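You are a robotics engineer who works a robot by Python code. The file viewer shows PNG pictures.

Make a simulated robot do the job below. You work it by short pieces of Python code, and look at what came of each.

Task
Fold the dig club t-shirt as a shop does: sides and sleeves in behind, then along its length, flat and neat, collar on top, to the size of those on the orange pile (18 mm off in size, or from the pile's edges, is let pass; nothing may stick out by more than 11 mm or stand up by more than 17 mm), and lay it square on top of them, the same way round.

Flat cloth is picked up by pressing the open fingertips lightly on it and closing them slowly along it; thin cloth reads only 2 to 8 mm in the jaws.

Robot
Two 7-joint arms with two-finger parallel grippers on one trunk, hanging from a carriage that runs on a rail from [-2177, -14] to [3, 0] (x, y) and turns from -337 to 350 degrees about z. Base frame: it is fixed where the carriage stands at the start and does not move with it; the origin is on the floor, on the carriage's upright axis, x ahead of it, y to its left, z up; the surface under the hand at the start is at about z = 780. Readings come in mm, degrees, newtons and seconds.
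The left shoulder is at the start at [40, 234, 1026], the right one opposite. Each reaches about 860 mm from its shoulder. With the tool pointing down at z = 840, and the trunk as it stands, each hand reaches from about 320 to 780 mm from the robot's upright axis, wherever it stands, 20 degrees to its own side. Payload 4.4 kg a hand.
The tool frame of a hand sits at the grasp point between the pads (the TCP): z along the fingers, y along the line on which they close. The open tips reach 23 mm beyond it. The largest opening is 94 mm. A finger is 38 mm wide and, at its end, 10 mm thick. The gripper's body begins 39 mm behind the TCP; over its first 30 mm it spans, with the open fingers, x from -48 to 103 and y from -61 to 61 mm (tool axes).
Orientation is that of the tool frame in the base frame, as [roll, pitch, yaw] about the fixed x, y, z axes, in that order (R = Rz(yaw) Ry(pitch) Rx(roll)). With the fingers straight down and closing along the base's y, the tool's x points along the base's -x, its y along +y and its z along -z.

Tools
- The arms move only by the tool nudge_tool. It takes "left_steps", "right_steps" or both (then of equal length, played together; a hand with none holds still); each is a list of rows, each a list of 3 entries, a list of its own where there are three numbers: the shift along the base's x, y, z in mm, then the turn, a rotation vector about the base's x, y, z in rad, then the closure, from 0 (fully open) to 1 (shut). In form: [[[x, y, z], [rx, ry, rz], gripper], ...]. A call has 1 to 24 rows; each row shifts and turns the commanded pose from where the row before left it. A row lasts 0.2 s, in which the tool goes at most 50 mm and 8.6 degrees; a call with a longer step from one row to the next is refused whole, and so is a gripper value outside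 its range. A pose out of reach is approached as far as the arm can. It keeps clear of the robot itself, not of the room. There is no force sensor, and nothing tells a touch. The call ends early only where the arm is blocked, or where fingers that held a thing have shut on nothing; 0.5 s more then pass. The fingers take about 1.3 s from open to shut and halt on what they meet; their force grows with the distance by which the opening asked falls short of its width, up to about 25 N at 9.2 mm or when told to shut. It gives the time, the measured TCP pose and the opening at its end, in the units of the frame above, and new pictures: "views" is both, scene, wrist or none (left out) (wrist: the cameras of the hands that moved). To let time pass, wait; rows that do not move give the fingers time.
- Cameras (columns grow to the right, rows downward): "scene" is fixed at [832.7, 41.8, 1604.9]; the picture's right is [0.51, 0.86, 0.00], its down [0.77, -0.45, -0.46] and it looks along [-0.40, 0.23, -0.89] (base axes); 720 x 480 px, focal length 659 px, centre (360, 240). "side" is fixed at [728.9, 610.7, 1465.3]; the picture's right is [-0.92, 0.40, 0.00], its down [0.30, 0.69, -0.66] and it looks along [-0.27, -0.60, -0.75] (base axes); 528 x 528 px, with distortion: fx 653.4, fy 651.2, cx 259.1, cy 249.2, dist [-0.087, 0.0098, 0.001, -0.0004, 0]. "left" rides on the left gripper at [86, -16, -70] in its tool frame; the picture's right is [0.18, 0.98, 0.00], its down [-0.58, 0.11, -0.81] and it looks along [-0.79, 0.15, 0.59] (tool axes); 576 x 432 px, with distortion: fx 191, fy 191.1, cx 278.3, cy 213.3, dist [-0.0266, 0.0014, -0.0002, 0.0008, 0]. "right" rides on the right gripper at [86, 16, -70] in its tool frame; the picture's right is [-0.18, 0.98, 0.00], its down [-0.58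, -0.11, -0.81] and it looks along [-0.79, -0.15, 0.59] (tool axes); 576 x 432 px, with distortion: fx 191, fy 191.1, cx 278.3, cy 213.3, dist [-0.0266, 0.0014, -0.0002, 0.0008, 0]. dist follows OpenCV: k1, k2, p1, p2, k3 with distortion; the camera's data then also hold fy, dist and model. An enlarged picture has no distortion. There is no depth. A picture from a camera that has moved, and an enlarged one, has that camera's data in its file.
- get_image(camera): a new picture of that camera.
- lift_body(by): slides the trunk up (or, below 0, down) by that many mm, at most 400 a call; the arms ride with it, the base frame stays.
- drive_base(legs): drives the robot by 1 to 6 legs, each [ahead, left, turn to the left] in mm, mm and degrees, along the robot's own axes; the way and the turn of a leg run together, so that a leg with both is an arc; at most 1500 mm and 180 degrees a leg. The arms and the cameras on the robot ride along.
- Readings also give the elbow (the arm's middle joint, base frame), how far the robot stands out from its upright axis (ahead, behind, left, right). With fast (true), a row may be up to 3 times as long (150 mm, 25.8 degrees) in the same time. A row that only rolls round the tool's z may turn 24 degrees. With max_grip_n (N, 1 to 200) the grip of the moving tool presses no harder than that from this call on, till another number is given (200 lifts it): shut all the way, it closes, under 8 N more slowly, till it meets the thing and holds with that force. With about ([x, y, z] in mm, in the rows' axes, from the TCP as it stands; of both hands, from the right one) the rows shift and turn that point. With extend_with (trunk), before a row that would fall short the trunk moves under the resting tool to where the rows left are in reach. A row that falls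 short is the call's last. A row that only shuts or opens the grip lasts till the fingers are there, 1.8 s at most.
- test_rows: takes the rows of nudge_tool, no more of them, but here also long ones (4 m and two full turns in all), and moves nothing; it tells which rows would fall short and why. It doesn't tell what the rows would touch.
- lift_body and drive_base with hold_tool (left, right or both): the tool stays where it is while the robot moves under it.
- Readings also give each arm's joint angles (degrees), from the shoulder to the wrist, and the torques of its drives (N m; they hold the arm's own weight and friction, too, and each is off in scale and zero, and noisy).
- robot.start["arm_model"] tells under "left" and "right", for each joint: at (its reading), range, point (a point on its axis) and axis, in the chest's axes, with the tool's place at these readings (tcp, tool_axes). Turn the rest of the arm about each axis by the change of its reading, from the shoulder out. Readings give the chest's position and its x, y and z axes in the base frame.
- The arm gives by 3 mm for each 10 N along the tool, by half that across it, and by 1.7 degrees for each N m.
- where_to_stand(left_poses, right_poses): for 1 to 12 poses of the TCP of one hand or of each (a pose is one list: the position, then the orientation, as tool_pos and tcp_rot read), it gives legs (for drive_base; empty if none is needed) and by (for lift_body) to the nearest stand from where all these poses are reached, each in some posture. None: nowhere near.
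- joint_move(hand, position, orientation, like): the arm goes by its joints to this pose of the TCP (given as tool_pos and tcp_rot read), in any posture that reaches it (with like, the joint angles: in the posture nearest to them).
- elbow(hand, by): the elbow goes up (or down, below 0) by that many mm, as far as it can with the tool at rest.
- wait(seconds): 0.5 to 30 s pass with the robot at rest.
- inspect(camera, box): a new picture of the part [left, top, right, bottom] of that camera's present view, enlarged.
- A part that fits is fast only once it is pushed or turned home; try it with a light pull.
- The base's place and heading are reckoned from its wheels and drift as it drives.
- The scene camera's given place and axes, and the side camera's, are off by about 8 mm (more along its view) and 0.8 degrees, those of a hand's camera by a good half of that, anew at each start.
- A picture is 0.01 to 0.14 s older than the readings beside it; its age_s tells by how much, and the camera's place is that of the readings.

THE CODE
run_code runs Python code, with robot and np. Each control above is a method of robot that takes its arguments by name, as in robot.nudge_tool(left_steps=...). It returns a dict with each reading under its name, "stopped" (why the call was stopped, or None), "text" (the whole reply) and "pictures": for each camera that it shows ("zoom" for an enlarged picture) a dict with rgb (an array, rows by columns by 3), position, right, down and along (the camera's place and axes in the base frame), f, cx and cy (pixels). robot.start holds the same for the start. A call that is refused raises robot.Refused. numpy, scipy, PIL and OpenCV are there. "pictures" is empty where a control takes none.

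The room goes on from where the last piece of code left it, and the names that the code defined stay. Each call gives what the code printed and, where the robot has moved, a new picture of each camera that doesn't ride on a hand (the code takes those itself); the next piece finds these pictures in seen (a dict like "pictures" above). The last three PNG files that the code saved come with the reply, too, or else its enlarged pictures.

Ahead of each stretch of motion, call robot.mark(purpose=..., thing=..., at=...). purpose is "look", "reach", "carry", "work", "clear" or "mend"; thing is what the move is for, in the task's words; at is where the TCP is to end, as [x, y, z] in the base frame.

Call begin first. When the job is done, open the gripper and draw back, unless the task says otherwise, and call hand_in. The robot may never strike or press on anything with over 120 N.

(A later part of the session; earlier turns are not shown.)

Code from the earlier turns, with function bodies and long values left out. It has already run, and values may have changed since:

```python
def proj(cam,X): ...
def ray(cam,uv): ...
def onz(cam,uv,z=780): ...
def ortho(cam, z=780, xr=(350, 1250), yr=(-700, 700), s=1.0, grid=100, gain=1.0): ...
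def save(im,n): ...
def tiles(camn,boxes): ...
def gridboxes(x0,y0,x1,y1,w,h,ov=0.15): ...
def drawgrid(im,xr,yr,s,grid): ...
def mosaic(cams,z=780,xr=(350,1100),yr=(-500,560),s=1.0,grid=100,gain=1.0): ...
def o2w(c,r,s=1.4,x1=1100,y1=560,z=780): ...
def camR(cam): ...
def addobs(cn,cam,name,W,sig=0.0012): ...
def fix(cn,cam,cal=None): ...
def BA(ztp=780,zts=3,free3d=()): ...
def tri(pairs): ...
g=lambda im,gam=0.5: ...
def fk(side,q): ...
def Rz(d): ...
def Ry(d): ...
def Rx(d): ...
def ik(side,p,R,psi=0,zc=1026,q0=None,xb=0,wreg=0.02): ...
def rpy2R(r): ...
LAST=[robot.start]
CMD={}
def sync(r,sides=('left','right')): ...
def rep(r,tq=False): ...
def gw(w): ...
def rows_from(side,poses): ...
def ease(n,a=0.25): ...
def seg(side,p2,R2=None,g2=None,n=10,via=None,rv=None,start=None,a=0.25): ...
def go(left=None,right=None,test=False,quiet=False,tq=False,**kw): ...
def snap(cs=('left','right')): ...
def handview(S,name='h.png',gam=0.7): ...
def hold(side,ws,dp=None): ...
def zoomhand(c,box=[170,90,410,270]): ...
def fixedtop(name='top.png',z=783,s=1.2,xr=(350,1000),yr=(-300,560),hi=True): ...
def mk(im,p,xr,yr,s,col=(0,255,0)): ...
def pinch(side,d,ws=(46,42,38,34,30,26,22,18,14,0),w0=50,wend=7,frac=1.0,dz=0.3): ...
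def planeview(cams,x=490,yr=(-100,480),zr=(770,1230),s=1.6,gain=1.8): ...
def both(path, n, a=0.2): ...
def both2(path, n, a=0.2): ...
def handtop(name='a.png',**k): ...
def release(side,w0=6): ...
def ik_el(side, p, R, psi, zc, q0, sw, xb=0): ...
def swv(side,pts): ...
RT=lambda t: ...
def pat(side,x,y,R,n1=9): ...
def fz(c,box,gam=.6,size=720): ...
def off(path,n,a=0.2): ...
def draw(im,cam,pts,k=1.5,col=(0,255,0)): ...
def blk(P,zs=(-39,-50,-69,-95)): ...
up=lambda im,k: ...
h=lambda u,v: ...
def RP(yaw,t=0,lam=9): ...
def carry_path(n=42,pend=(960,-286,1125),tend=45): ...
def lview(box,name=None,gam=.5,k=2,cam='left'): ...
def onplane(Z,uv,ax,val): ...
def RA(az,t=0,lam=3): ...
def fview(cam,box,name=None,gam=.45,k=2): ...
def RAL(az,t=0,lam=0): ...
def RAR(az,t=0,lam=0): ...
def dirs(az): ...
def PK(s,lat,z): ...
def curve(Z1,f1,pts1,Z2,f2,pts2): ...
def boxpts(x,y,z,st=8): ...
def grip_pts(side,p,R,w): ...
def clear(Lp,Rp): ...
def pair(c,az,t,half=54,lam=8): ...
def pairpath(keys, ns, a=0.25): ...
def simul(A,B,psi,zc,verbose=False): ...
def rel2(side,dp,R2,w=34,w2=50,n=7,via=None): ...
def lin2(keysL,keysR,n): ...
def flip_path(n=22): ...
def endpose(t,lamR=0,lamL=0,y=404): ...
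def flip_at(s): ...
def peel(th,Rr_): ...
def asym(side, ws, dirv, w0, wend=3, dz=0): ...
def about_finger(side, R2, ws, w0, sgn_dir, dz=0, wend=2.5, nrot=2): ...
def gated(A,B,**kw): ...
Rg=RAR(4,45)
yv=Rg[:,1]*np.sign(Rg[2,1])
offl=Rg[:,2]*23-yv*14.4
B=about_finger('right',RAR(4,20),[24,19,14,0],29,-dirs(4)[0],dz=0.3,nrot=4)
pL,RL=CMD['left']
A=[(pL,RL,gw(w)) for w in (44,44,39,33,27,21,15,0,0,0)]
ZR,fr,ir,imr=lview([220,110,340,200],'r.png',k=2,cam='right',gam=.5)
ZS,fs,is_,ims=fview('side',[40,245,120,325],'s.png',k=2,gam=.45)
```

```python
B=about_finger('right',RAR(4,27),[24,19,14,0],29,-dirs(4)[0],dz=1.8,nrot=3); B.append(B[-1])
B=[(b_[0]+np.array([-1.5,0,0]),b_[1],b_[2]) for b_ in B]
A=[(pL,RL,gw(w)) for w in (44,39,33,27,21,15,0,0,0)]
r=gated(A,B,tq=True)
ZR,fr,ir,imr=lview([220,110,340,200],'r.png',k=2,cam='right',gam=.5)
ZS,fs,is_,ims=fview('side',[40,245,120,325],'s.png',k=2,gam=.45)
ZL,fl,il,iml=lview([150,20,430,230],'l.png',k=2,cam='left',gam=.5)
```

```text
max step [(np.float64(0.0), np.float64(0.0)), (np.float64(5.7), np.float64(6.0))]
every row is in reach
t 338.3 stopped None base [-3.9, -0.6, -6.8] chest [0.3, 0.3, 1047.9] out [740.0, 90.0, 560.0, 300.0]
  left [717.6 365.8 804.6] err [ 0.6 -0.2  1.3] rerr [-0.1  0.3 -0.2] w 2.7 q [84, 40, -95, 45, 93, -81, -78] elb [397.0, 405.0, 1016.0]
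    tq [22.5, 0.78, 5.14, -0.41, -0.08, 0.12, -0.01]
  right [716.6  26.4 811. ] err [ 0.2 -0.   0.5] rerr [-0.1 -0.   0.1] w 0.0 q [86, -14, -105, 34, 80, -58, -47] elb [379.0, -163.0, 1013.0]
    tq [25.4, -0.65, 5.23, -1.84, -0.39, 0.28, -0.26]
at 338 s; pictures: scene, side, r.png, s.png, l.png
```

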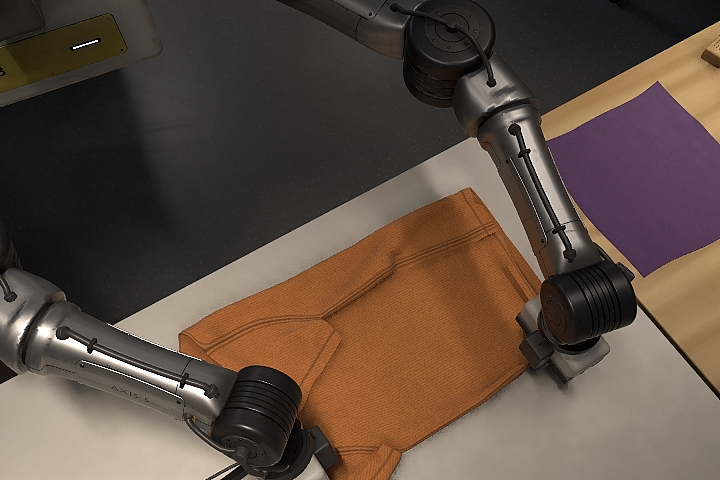

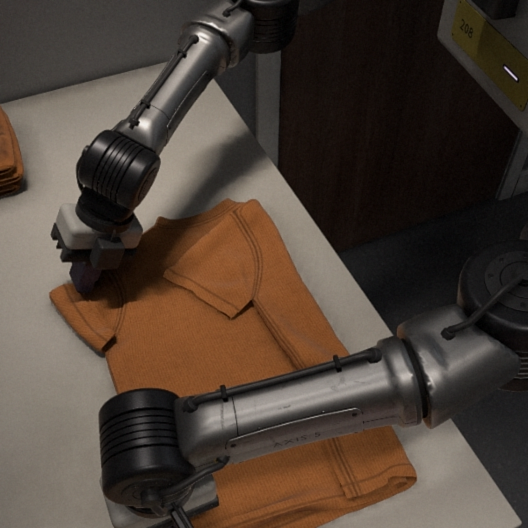

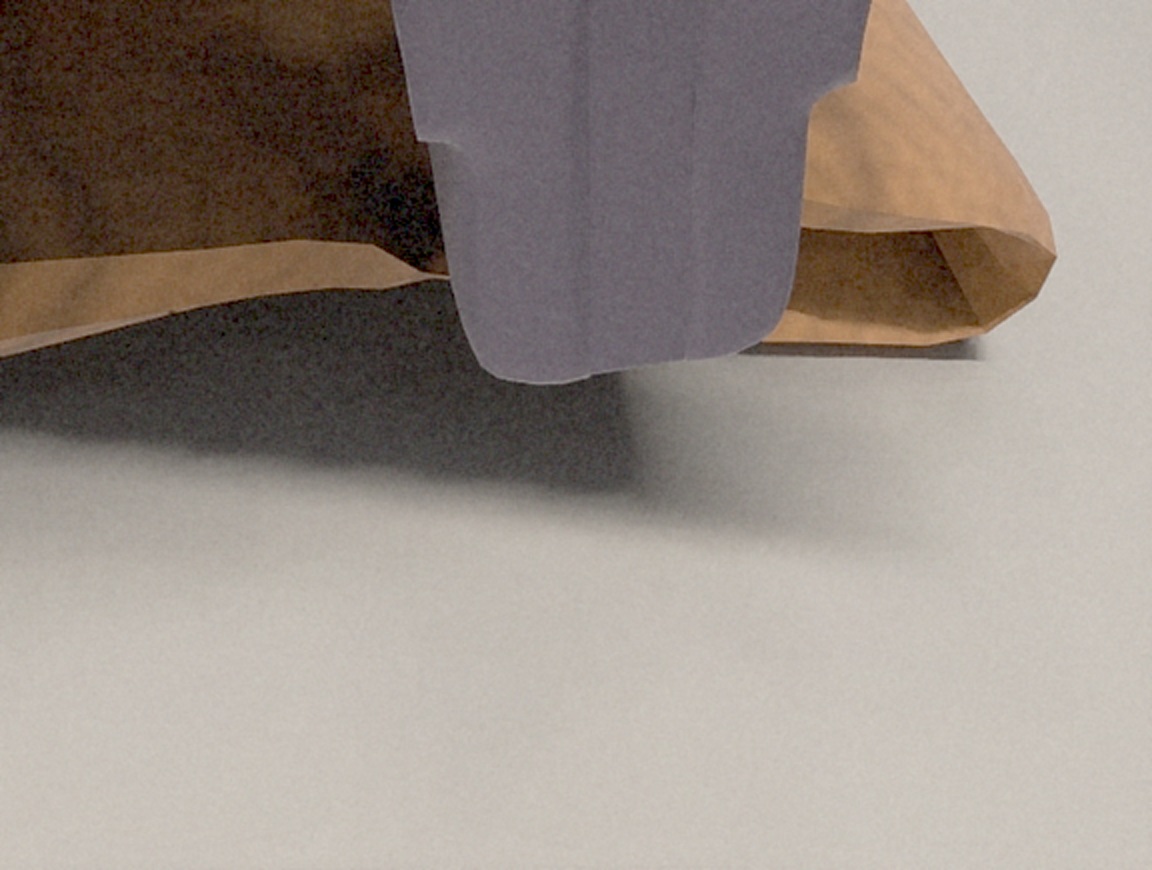

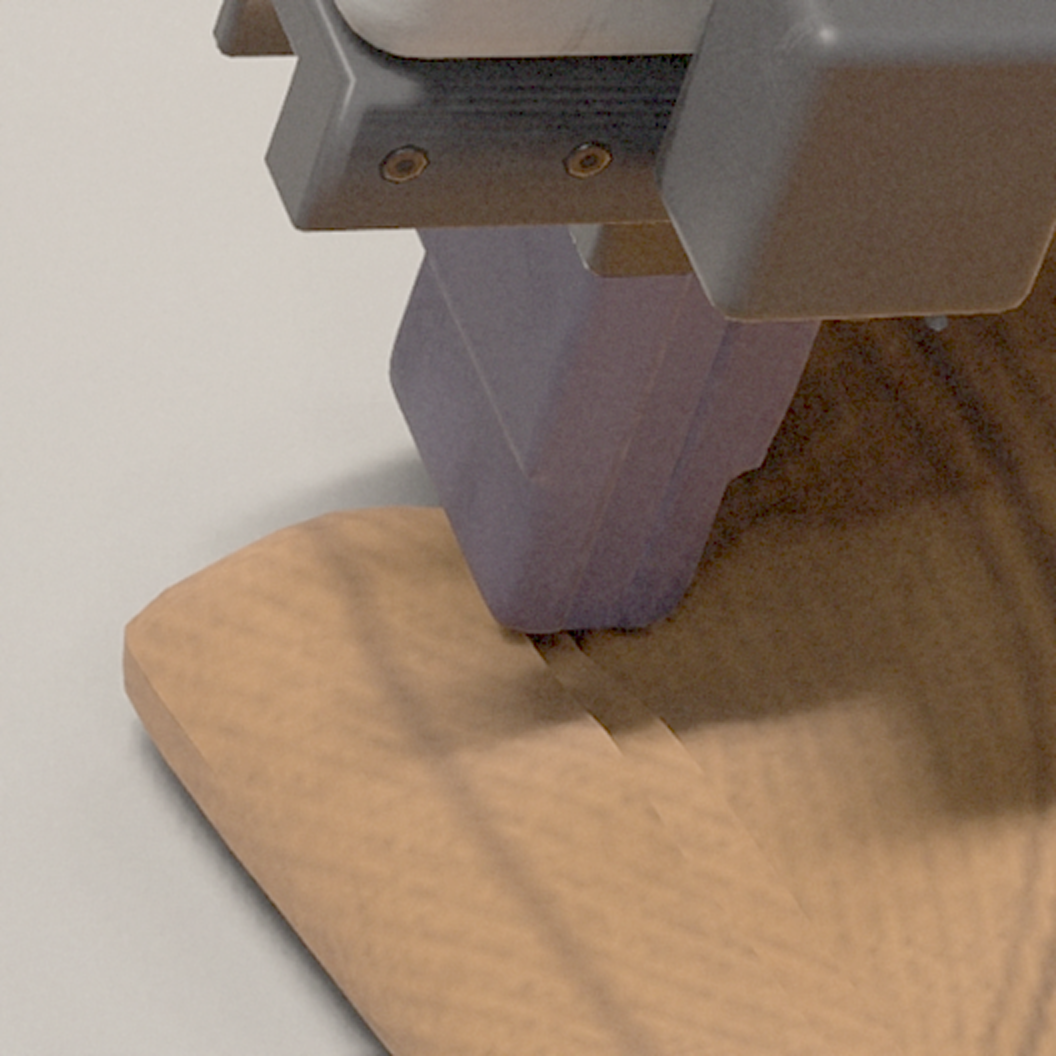

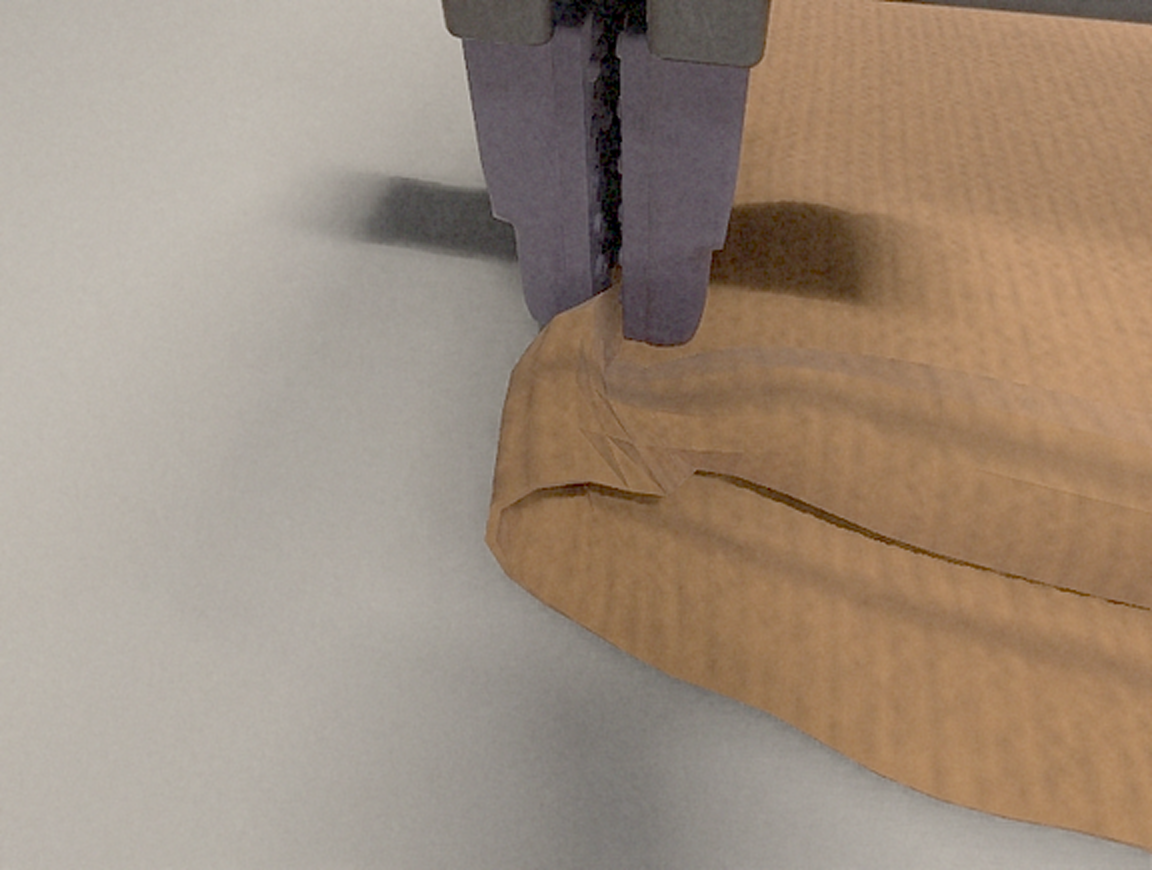

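```python
pL,RL=CMD['left']; pR,RR=CMD['right']
Rl=RAL(0,38); A=seg('left',np.array([712,366,803.])-Rl[:,2]*23,Rl,1.,n=7,via=pL+[-2,0,14])
B=seg('right',[712,38,850],RAR(5,29),gw(40),n=7,via=pR+[-6,0,22])
for psi in (-6.8,10,20,28,32): simul([A[-1]],[B[-1]],psi,1048,True)
for t in (0,-10,-20):
    for psi in (24,28,32): simul([A[-1]],[(np.array([745,42,808.]),RAR(5,t),1)],psi,1048,True)
go(A,B,test=True)
```

```text
0 [698. 366. 821.] [ 78  60 -88  86  59 -50 -47] 0.0 [ 311.  511. 1004.] | [712.  38. 850.] [  90  -12 -104   40   80  -59  -43] 0.0 [ 382. -172. 1038.]
0 [698. 366. 821.] [  83    4  -89    4   99  -59 -105] 64.9 [ 367.  300. 1002.] | [712.  38. 850.] [  95   16 -109   69   73  -61  -23] 0.0 [ 455. -232. 1068.]
0 [698. 366. 821.] [  82   -6  -87    4   95  -52 -104] 32.8 [ 326.  292. 1000.] | [712.  38. 850.] [  97   31 -111   82   70  -63  -16] 0.0 [ 490. -250. 1078.]
0 [698. 366. 821.] [ 81  -3 -89  28  81 -45 -85] 0.0 [274. 353. 991.] | [712.  38. 850.] [  99   43 -112   91   67  -65  -11] 0.0 [ 513. -259. 1080.]
0 [698. 366. 821.] [ 81 -15 -85  10  86 -44 -99] 6.6 [274. 297. 994.] | [712.  38. 850.] [  99   50 -113   94   65  -66  -10] 0.0 [ 523. -264. 1079.]
0 [698. 366. 821.] [ 82   7 -91  41  77 -45 -75] 0.0 [275. 393. 994.] | [745.  42. 808.] [ 87  25 -99  49  95 -80 -47] 0.0 [ 506. -175. 1023.]
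0 [698. 366. 821.] [ 81  -3 -89  28  81 -45 -85] 0.0 [274. 353. 991.] | [745.  42. 808.] [  88   33 -101   56   95  -79  -44] 0.0 [ 521. -189. 1029.]
0 [698. 366. 821.] [ 81 -15 -85  10  86 -44 -99] 6.6 [274. 297. 994.] | [745.  42. 808.] [  89   40 -102   63   95  -78  -41] 0.0 [ 533. -199. 1034.]
0 [698. 366. 821.] [ 82   7 -91  41  77 -45 -75] 0.0 [275. 393. 994.] | [745.  42. 808.] [ 84  18 -94  32  98 -91 -57] 0.0 [ 499. -130. 1010.]
0 [698. 366. 821.] [ 81  -3 -89  28  81 -45 -85] 0.0 [274. 353. 991.] | [745.  42. 808.] [ 85  28 -96  43  99 -89 -52] 0.0 [ 518. -155. 1016.]
0 [698. 366. 821.] [ 81 -15 -85  10  86 -44 -99] 6.6 [274. 297. 994.] | [745.  42. 808.] [ 86  36 -98  51 100 -88 -48] 0.0 [ 533. -171. 1021.]
0 [698. 366. 821.] [ 82   7 -91  41  77 -45 -75] 0.0 [275. 393. 994.] | [745.  42. 808.] [  83    9  -89   10   95 -100  -69] 10.5 [ 482.  -70. 1003.]
0 [698. 366. 821.] [ 81  -3 -89  28  81 -45 -85] 0.0 [274. 353. 991.] | [745.  42. 808.] [  83   17  -90   18   98 -101  -65] 0.1 [ 504.  -86. 1002.]
0 [698. 366. 821.] [ 81 -15 -85  10  86 -44 -99] 6.6 [274. 297. 994.] | [745.  42. 808.] [ 83  29 -93  36 103 -98 -56] 0.0 [ 528. -129. 1007.]
max step [(np.float64(5.4), np.float64(6.5)), (np.float64(7.5), np.float64(0.4))]
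every row is in reach
at 338 s; pictures: scene, side
```

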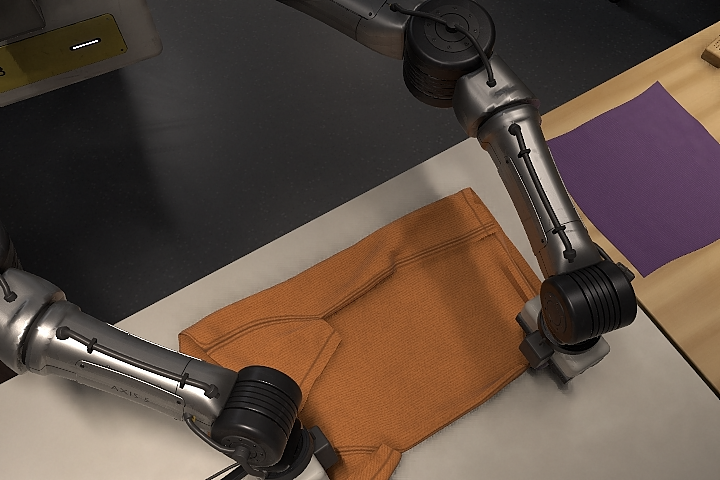

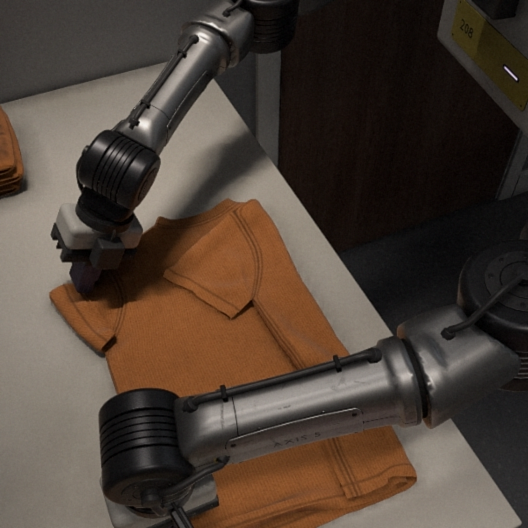

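```python
robot.mark(purpose='mend',thing='far sleeve of the dig club t-shirt: grip anew',at=[745,42,808])
r=go(A,B)
r=robot.drive_base(legs=[[0,0,32]],hold_tool='both'); sync(r); rep(r)
ZR,fr,ir,imr=lview([210,70,360,200],'r.png',k=2,cam='right',gam=.5)
ZS,fs,is_,ims=fview('side',[35,255,135,365],'s.png',k=2,gam=.45)
fixedtop('top.png',z=787,s=1.4,xr=(380,900),yr=(-100,500))
```

```text
t 340.2 stopped None base [-3.9, -0.6, -6.8] chest [0.1, -0.1, 1048.0] out [740.0, 90.0, 610.0, 300.0]
  left [697.9 365.  820.7] err [ 0.1 -1.  -0.4] rerr [-0.2 -0.   0.2] w 2.6 q [84, 60, -97, 86, 61, -47, -44] elb [314.0, 510.0, 1021.0]
  right [712.9  37.6 849.9] err [ 0.9 -0.4 -0.1] rerr [-0.3  0.1 -0.2] w 40.3 q [90, -12, -105, 39, 81, -59, -43] elb [382.0, -170.0, 1040.0]
t 345.3 stopped None base [-3.5, 3.2, 25.1] chest [0.1, -0.1, 1048.0] out [820.0, 90.0, 300.0, 530.0]
  left [699.1 363.8 820.8] err [0. 0. 0.] rerr [0. 0. 0.] w 2.6 q [82, 4, -91, 37, 79, -45, -78] elb [276.0, 381.0, 993.0]
  right [712.6  35.4 850.2] err [0. 0. 0.] rerr [0. 0. 0.] w 40.3 q [100, 38, -116, 88, 69, -62, -12] elb [504.0, -254.0, 1090.9]
at 345 s; pictures: scene, side, r.png, s.png, top.png
```

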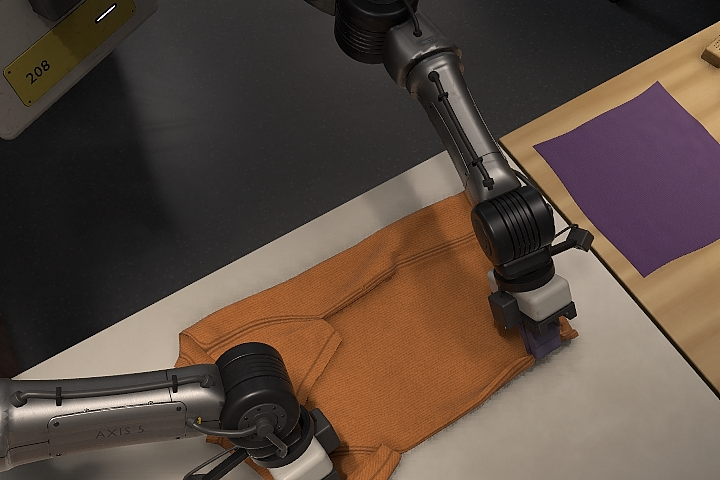

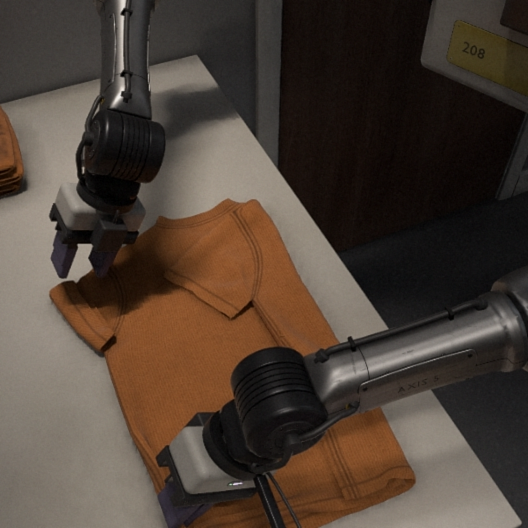

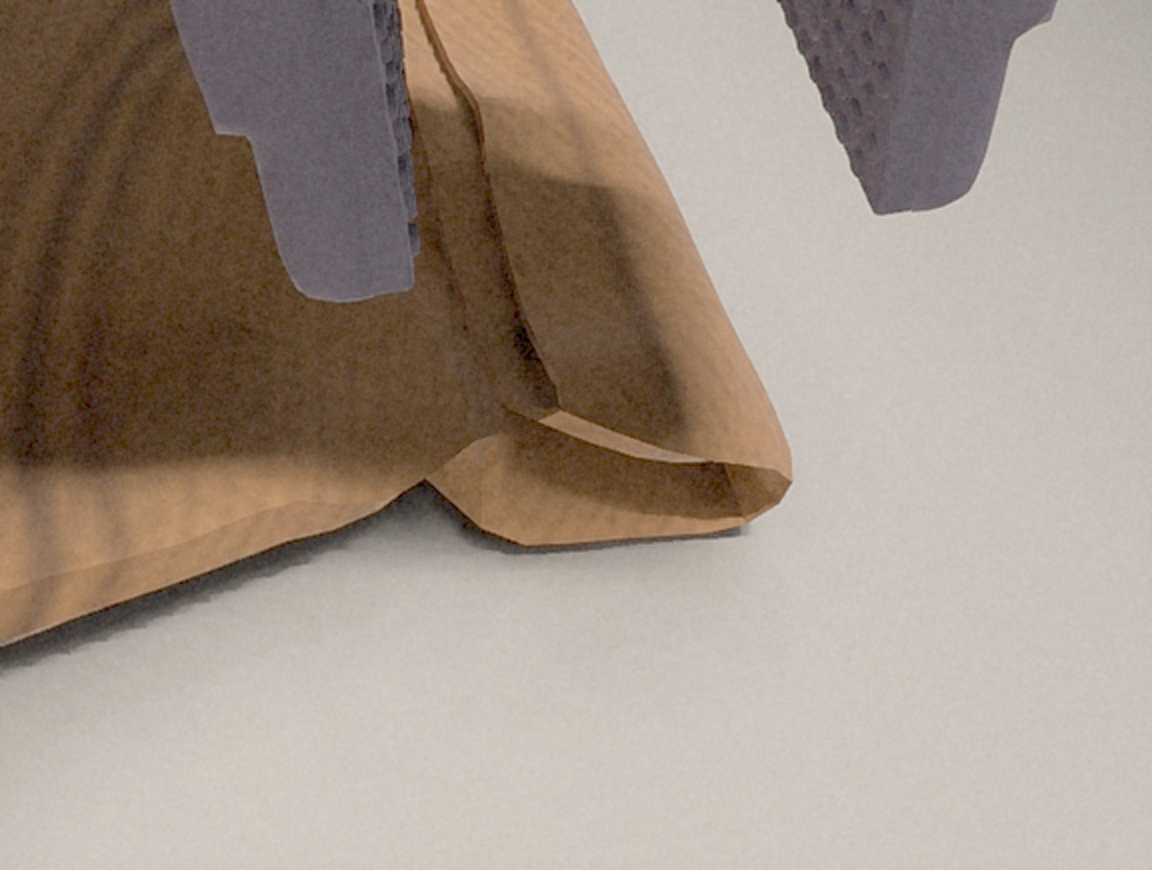

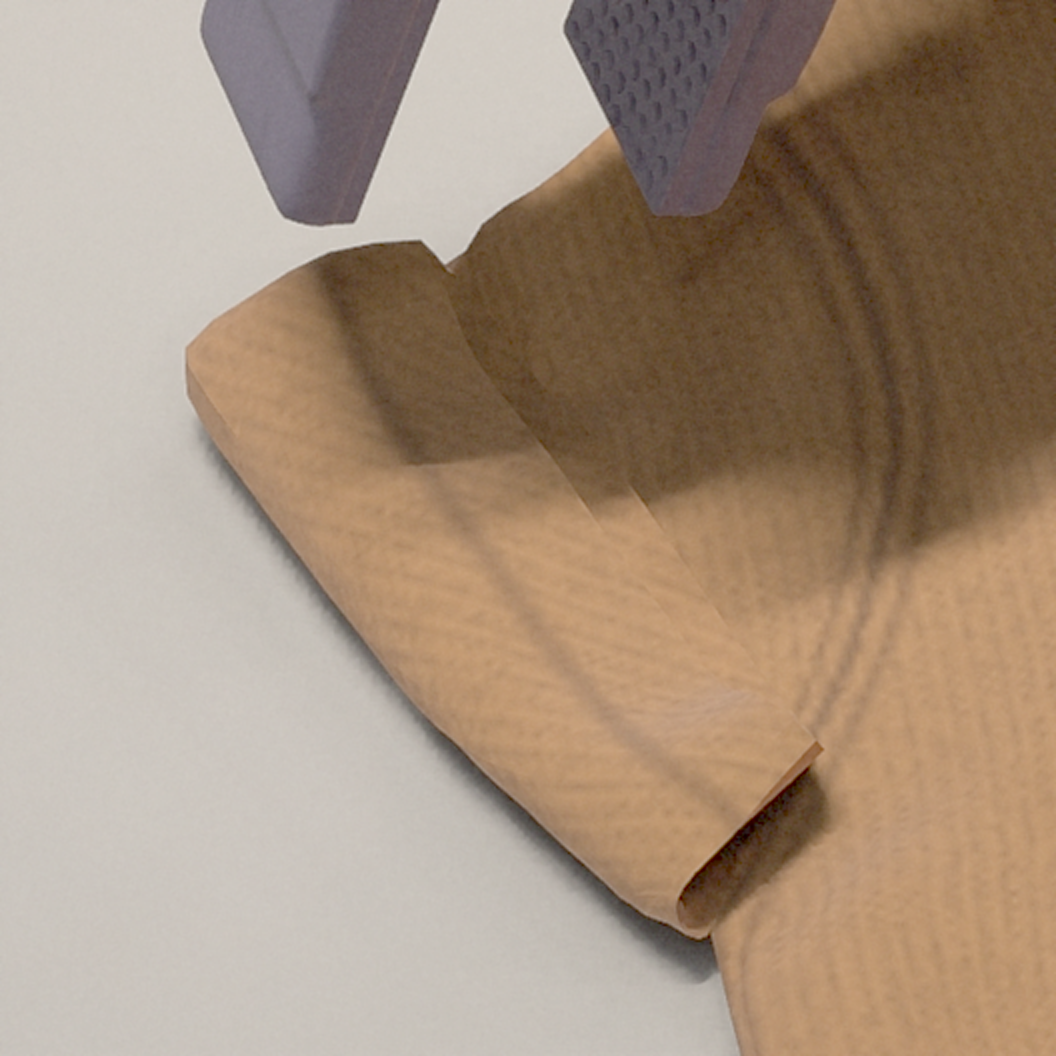

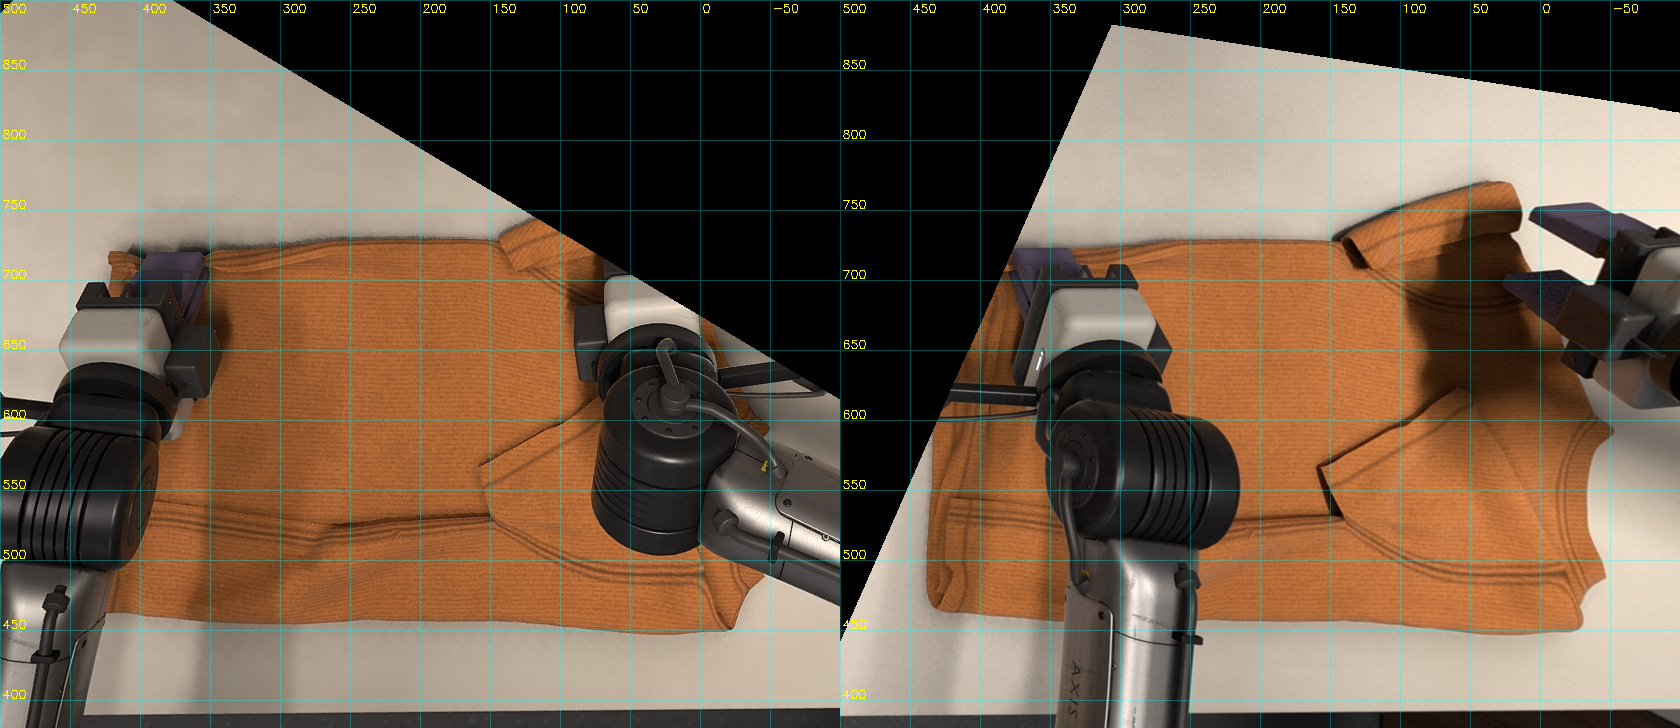

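```python
print('corner',tri([(ZR,fr(560,410)),(ZS,fs(420,241))]),'apex',tri([(ZR,fr(791,482)),(ZS,fs(187,355))]))
print('upper edge'); curve(ZS,fs,[(450,300),(480,360),(540,440),(600,525),(680,620)],ZR,fr,[(560,405),(520,310),(495,210),(480,110),(440,50),(420,0)])
for uv in ((187,390),(250,490),(330,590),(420,710)): print(onz(ZS,fs(*uv),787)[0].round())
Rg=RAR(10,-8); n_=dirs(10)[0]; yv=Rg[:,1]*np.sign(Rg[:,1]@n_)
Q=np.array([758,50,783.6]); pg=Q-yv*23-Rg[:,2]*23
print(pg, 'inner tip',pg-yv*23+Rg[:,2]*23)
B=seg('right',pg+[0,0,18],Rg,gw(46),n=8,via=pg+[-4,-3,42]); B+=seg('right',pg,n=5,start=B[-1])
r=gated(None,B,tq=True)
ZR,fr,ir,imr=lview([190,90,360,220],'r.png',k=2,cam='right',gam=.5)
ZS,fs,is_,ims=fview('side',[35,255,135,365],'s.png',k=2,gam=.45)
```

```text
corner (array([734.43712949,  26.53908001, 798.28143063]), [1.1, 1.1]) apex (array([768.67758058,  28.41851143, 792.56070654]), [0.6, 0.6])
upper edge
(450, 300) [546. 371.] [734.  34. 794.] [0.0, 0.0]
(480, 360) [523. 317.] [733.  44. 791.] [0.1, 0.1]
(540, 440) [492. 189.] [729.  62. 793.] [0.0, 0.0]
(600, 525) [466.  89.] [725.  79. 793.] [0.1, 0.1]
(680, 620) [423.   7.] [719.  97. 791.] [0.0, 0.0]
[771.  29. 787.]
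[767.  50. 787.]
[760.  70. 787.]
[754.  94. 787.]
[738.72220678  46.60080493 809.5771469 ] inner tip [713.1397111   42.08992071 790.00196264]
max step [(np.float64(6.0), np.float64(5.7))]
every row is in reach
t 348.9 stopped None base [-3.5, 3.2, 25.1] chest [0.0, -0.0, 1048.0] out [820.0, 90.0, 300.0, 420.0]
  left [699.1 364.  820.9] err [0.  0.2 0.1] rerr [-0.   0.   0.1] w 2.6 q [82, 4, -91, 37, 79, -45, -78] elb [276.0, 381.0, 993.0]
    tq [29.47, -0.62, 5.71, 0.58, -0.03, 0.47, -0.07]
  right [738.8  46.8 809.7] err [0.1 0.2 0.1] rerr [ 0.  -0.1  0.2] w 45.1 q [88, 23, -105, 42, 105, -85, -57] elb [508.0, -149.0, 1029.0]
    tq [26.67, 0.67, 5.64, -1.71, -0.18, -0.12, -0.22]
at 349 s; pictures: scene, side, r.png, s.png
```

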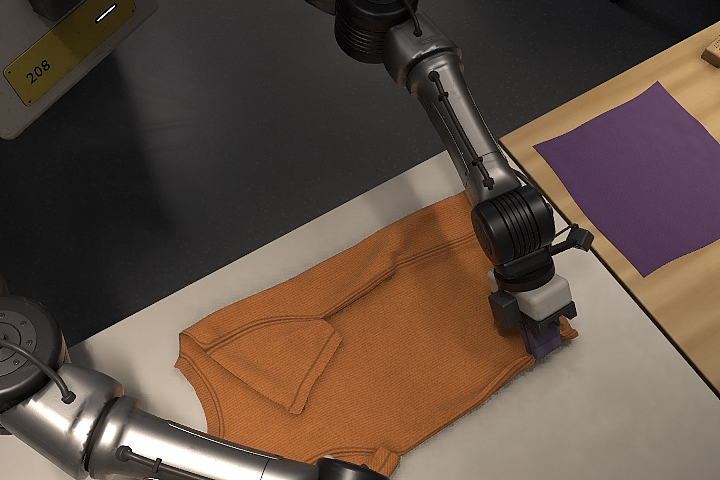

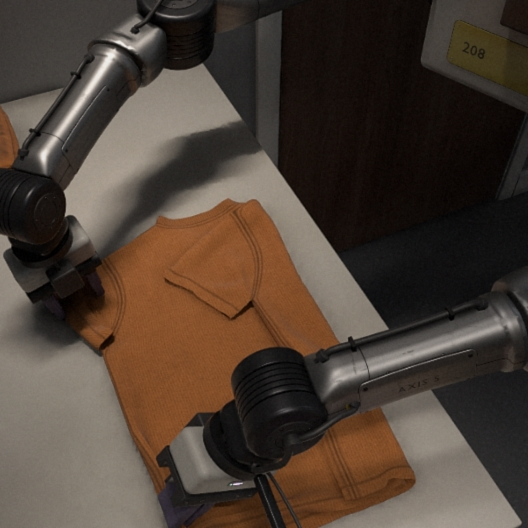

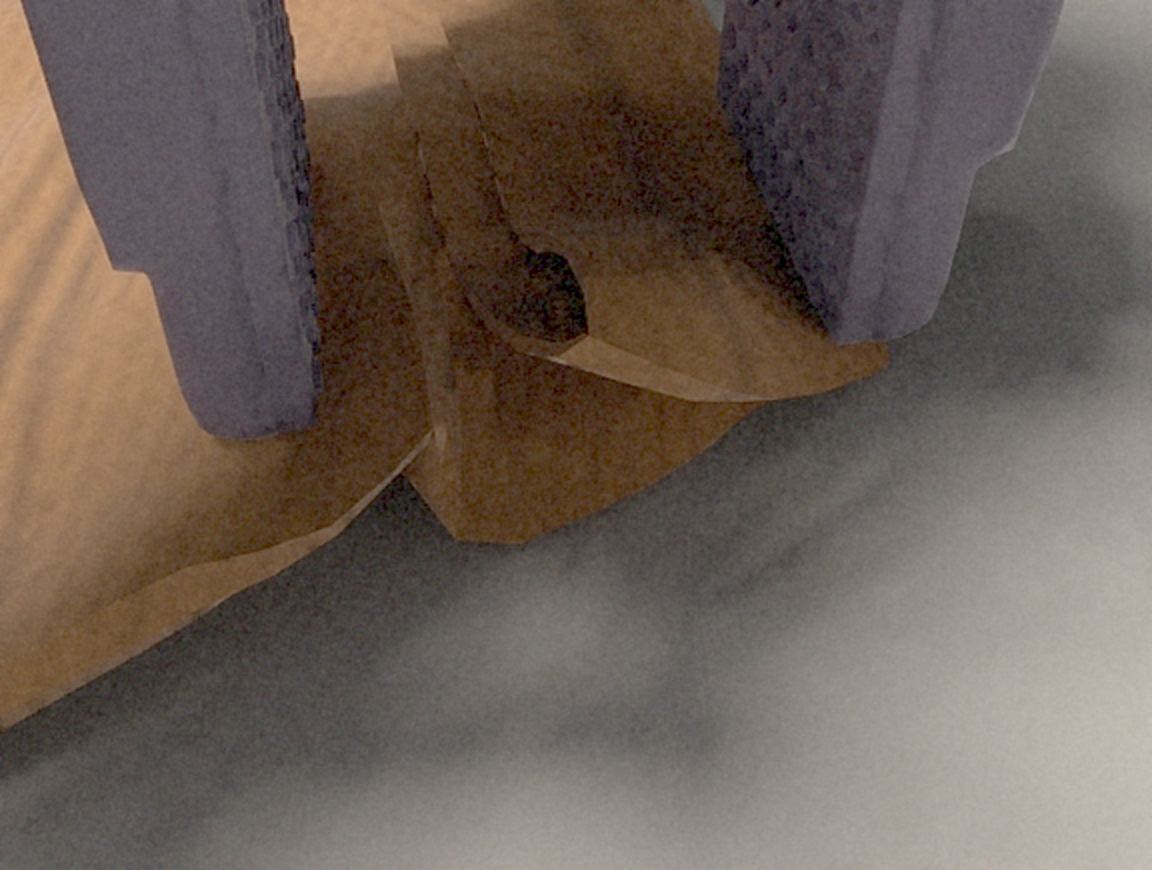

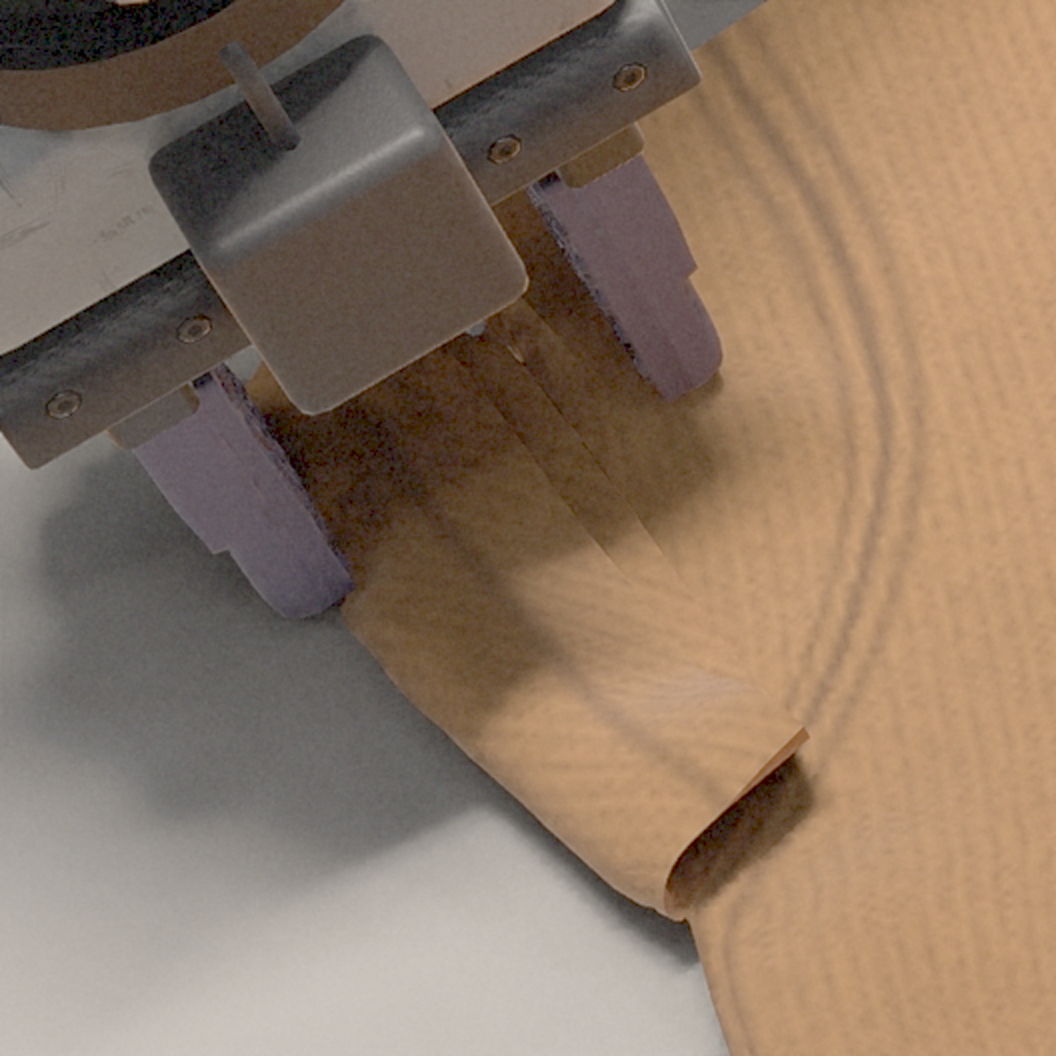

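```python
print('upper'); curve(ZS,fs,[(455,352),(490,400),(530,455),(600,545)],ZR,fr,[(587,335),(575,265),(525,245),(500,185),(470,90),(440,20)])
print('lower'); curve(ZS,fs,[(495,320),(520,360),(560,410),(640,520)],ZR,fr,[(520,345),(470,290),(440,230),(420,150),(395,60)])
print('pleat'); curve(ZS,fs,[(530,305),(560,340),(585,370)],ZR,fr,[(440,430),(410,290),(380,200),(360,120)])
for y in (18,22,26): 
    d=ray(ZR,fr(587,335))[0]; print('corner',(ZR['position']+d*(y-ZR['position'][1])/d[1]).round(1))
    d=ray(ZR,fr(438,432))[0]; print('  pleat top',(ZR['position']+d*(y-ZR['position'][1])/d[1]).round(1))
print(onz(ZR,fr(458,540),782),onz(ZR,fr(888,355),782))
```

```text
upper
(455, 352) [539. 251.] [736.  42. 793.] [0.1, 0.1]
(490, 400) [520. 232.] [733.  49. 789.] [0.0, 0.0]
(530, 455) [498. 178.] [730.  59. 787.] [0.0, 0.0]
(600, 545) [459.  65.] [725.  78. 788.] [0.0, 0.0]
lower
(495, 320) [470. 290.] [729.  38. 792.] [0.0, 0.0]
(520, 360) [466. 281.] [728.  43. 788.] [0.0, 0.0]
(560, 410) [446. 243.] [725.  51. 785.] [0.0, 0.0]
(640, 520) [415. 131.] [719.  72. 783.] [0.0, 0.0]
pleat
(530, 305) [423. 350.] [724.  35. 789.] [0.0, 0.0]
(560, 340) [404. 271.] [722.  44. 790.] [0.0, 0.0]
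(585, 370) [391. 232.] [720.  50. 789.] [0.0, 0.0]
corner [741.5  18.  809.5]
  pleat top [728.8  18.  799.6]
corner [741.1  22.  804.5]
  pleat top [727.5  22.  794. ]
corner [740.6  26.  799.6]
  pleat top [726.2  26.  788.4]
[[727.09327354  19.43538634 782.        ]] [[767.18444897  34.52436048 782.        ]]
at 349 s; pictures: none, as the robot has not moved
```

```python
p,R=CMD['right']
Rg=RAR(20,-14); n_=dirs(20)[0]; yv=Rg[:,1]*np.sign(Rg[:,1]@n_)
Q=np.array([757,32,784.2]); pw=lambda w:Q-yv*w/2-Rg[:,2]*23
B=[(p+[0,0,6],R,gw(40)),(p+[1,-1,12],R,gw(34))]
B+=seg('right',pw(32)+[0,0,10],Rg,gw(32),n=3,start=B[-1]); B+=seg('right',pw(32),n=3,start=B[-1])
print(pw(32),pw(32)-yv*16+Rg[:,2]*23)
r=gated(None,B,tq=True)
ZR,fr,ir,imr=lview([190,90,360,220],'r.png',k=2,cam='right',gam=.5)
ZS,fs,is_,ims=fview('side',[35,255,135,365],'s.png',k=2,gam=.45)
```

```text
[747.64016532  28.59329878 810.38755203] [727.82304851  21.38045813 791.94150066]
max step [(np.float64(7.1), np.float64(4.4))]
every row is in reach
t 351.3 stopped None base [-3.5, 3.2, 25.1] chest [0.2, 0.1, 1047.8] out [820.0, 90.0, 300.0, 410.0]
  left [699.2 364.1 820.9] err [0.1 0.3 0.1] rerr [-0.   0.   0.1] w 2.6 q [82, 4, -91, 37, 79, -45, -78] elb [276.0, 381.0, 993.0]
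    tq [29.42, -0.37, 5.56, 0.39, -0.02, 0.45, 0.03]
  right [748.3  28.9 810.9] err [0.7 0.3 0.5] rerr [ 0.2 -0.   0.2] w 30.2 q [87, 17, -106, 27, 108, -93, -76] elb [501.0, -113.0, 1019.0]
    tq [26.09, 1.67, 3.6, -1.79, -0.21, -0.19, -0.17]
at 351 s; pictures: scene, side, r.png, s.png
```

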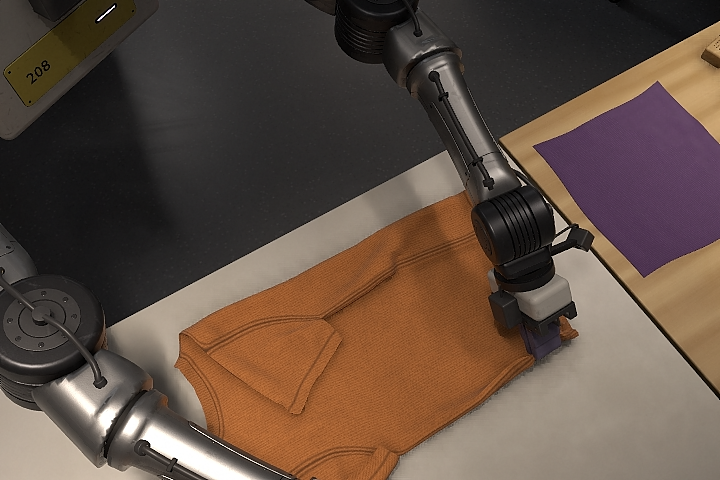

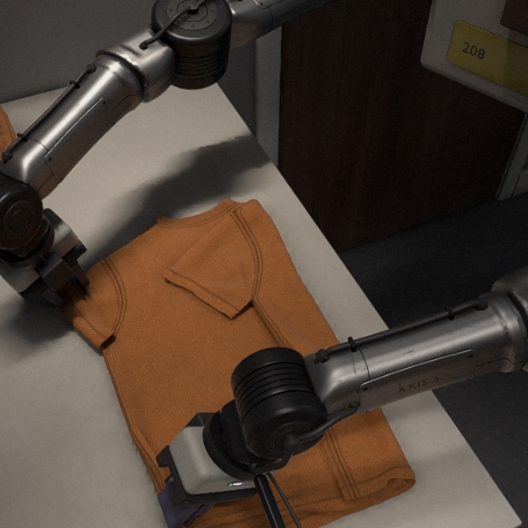

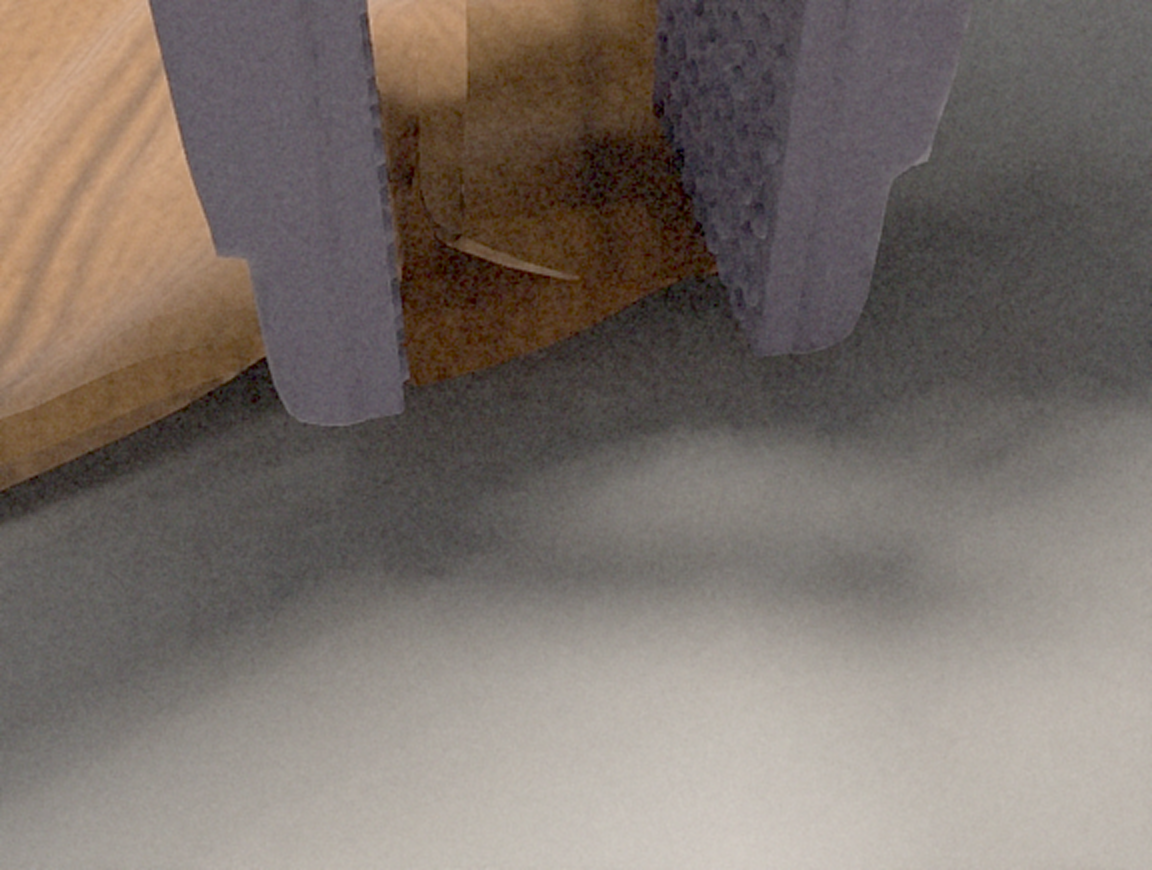

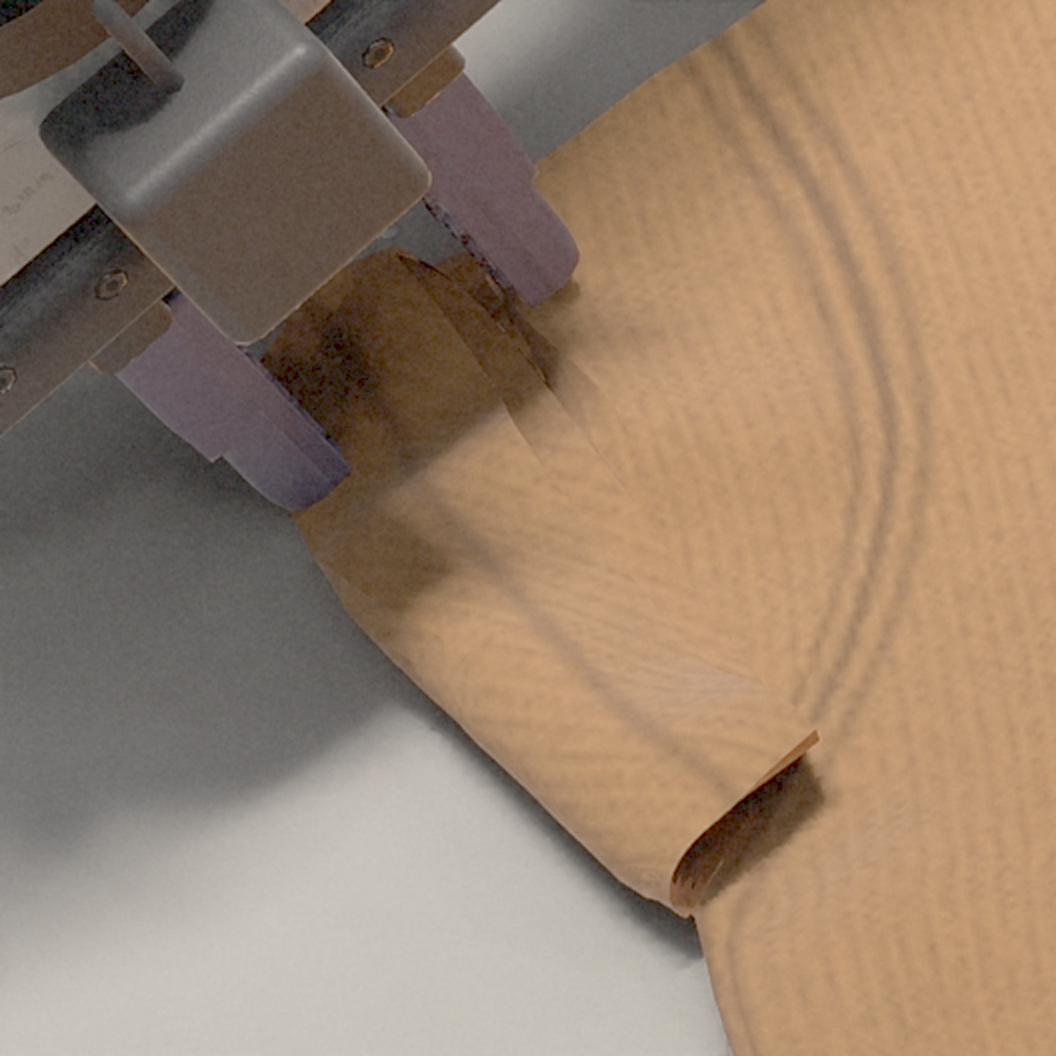

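```python
print('corner',tri([(ZR,fr(462,236)),(ZS,fs(400,252))]))
print('upper'); curve(ZS,fs,[(420,280),(450,322),(490,385)],ZR,fr,[(462,236),(465,160),(466,60),(466,0)])
print('lower'); curve(ZS,fs,[(440,272),(480,310),(520,355)],ZR,fr,[(450,243),(425,210),(418,120),(420,30)])
p=np.array(LAST[0]['right_tool_pos']);R=rpy2R(LAST[0]['right_tcp_rot'])
for sy in (-1,1):
    for sx in (-17,17):
        q=p+R@np.array([sx,sy*15.1,23]); print(q.round(1),ir(q).round(),is_(q).round())
```

```text
corner (array([737.6969534 ,  24.10208039, 795.66526887]), [0.8, 0.8])
upper
(420, 280) [466.  67.] [737.  38. 805.] [0.0, 0.0]
(450, 322) [466.  30.] [735.  46. 804.] [0.0, 0.0]
(490, 385) [466.   4.] [732.  55. 800.] [0.4, 0.4]
lower
(440, 272) [450. 243.] [734.  27. 792.] [0.2, 0.2]
(480, 310) [445. 236.] [731.  32. 787.] [0.0, 0.0]
(520, 355) [443. 234.] [728.  37. 782.] [0.0, 0.0]
[751.   48.1 785. ] [650. 130.] [365. 454.]
[762.7  16.2 784.9] [742. 369.] [230. 312.]
[723.5  37.9 792.3] [382. 164.] [535. 304.]
[735.2   6.  792.1] [413. 420.] [398. 166.]
at 351 s; pictures: none, as the robot has not moved
```

```python
B=about_finger('right',RAR(20,-10.5),[25,20,15,0],30,n_,dz=-0.6,nrot=1); B.append(B[-1])
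r=gated(None,B,tq=True)
ZR,fr,ir,imr=lview([220,110,340,200],'r.png',k=2,cam='right',gam=.45)
ZS,fs,is_,ims=fview('side',[35,255,135,365],'s.png',k=2,gam=.45)
```

```text
max step [(np.float64(6.2), np.float64(3.5))]
every row is in reach
t 357.7 stopped None base [-3.5, 3.2, 25.1] chest [0.2, 0.6, 1047.9] out [820.0, 90.0, 300.0, 410.0]
  left [699.3 364.7 821.2] err [0.2 0.9 0.4] rerr [0.1 0.  0.1] w 2.6 q [82, 4, -91, 37, 79, -45, -78] elb [276.0, 381.0, 993.0]
    tq [29.16, -0.07, 5.99, 0.69, -0.04, 0.45, -0.12]
  right [759.1  33.2 807.3] err [0.3 0.5 1. ] rerr [ 0.2 -0.   0.2] w 2.7 q [86, 16, -106, 24, 106, -90, -78] elb [500.0, -107.0, 1016.0]
    tq [25.3, 1.56, 3.2, -1.52, -0.26, 0.17, -0.19]
at 358 s; pictures: scene, side, r.png, s.png
```

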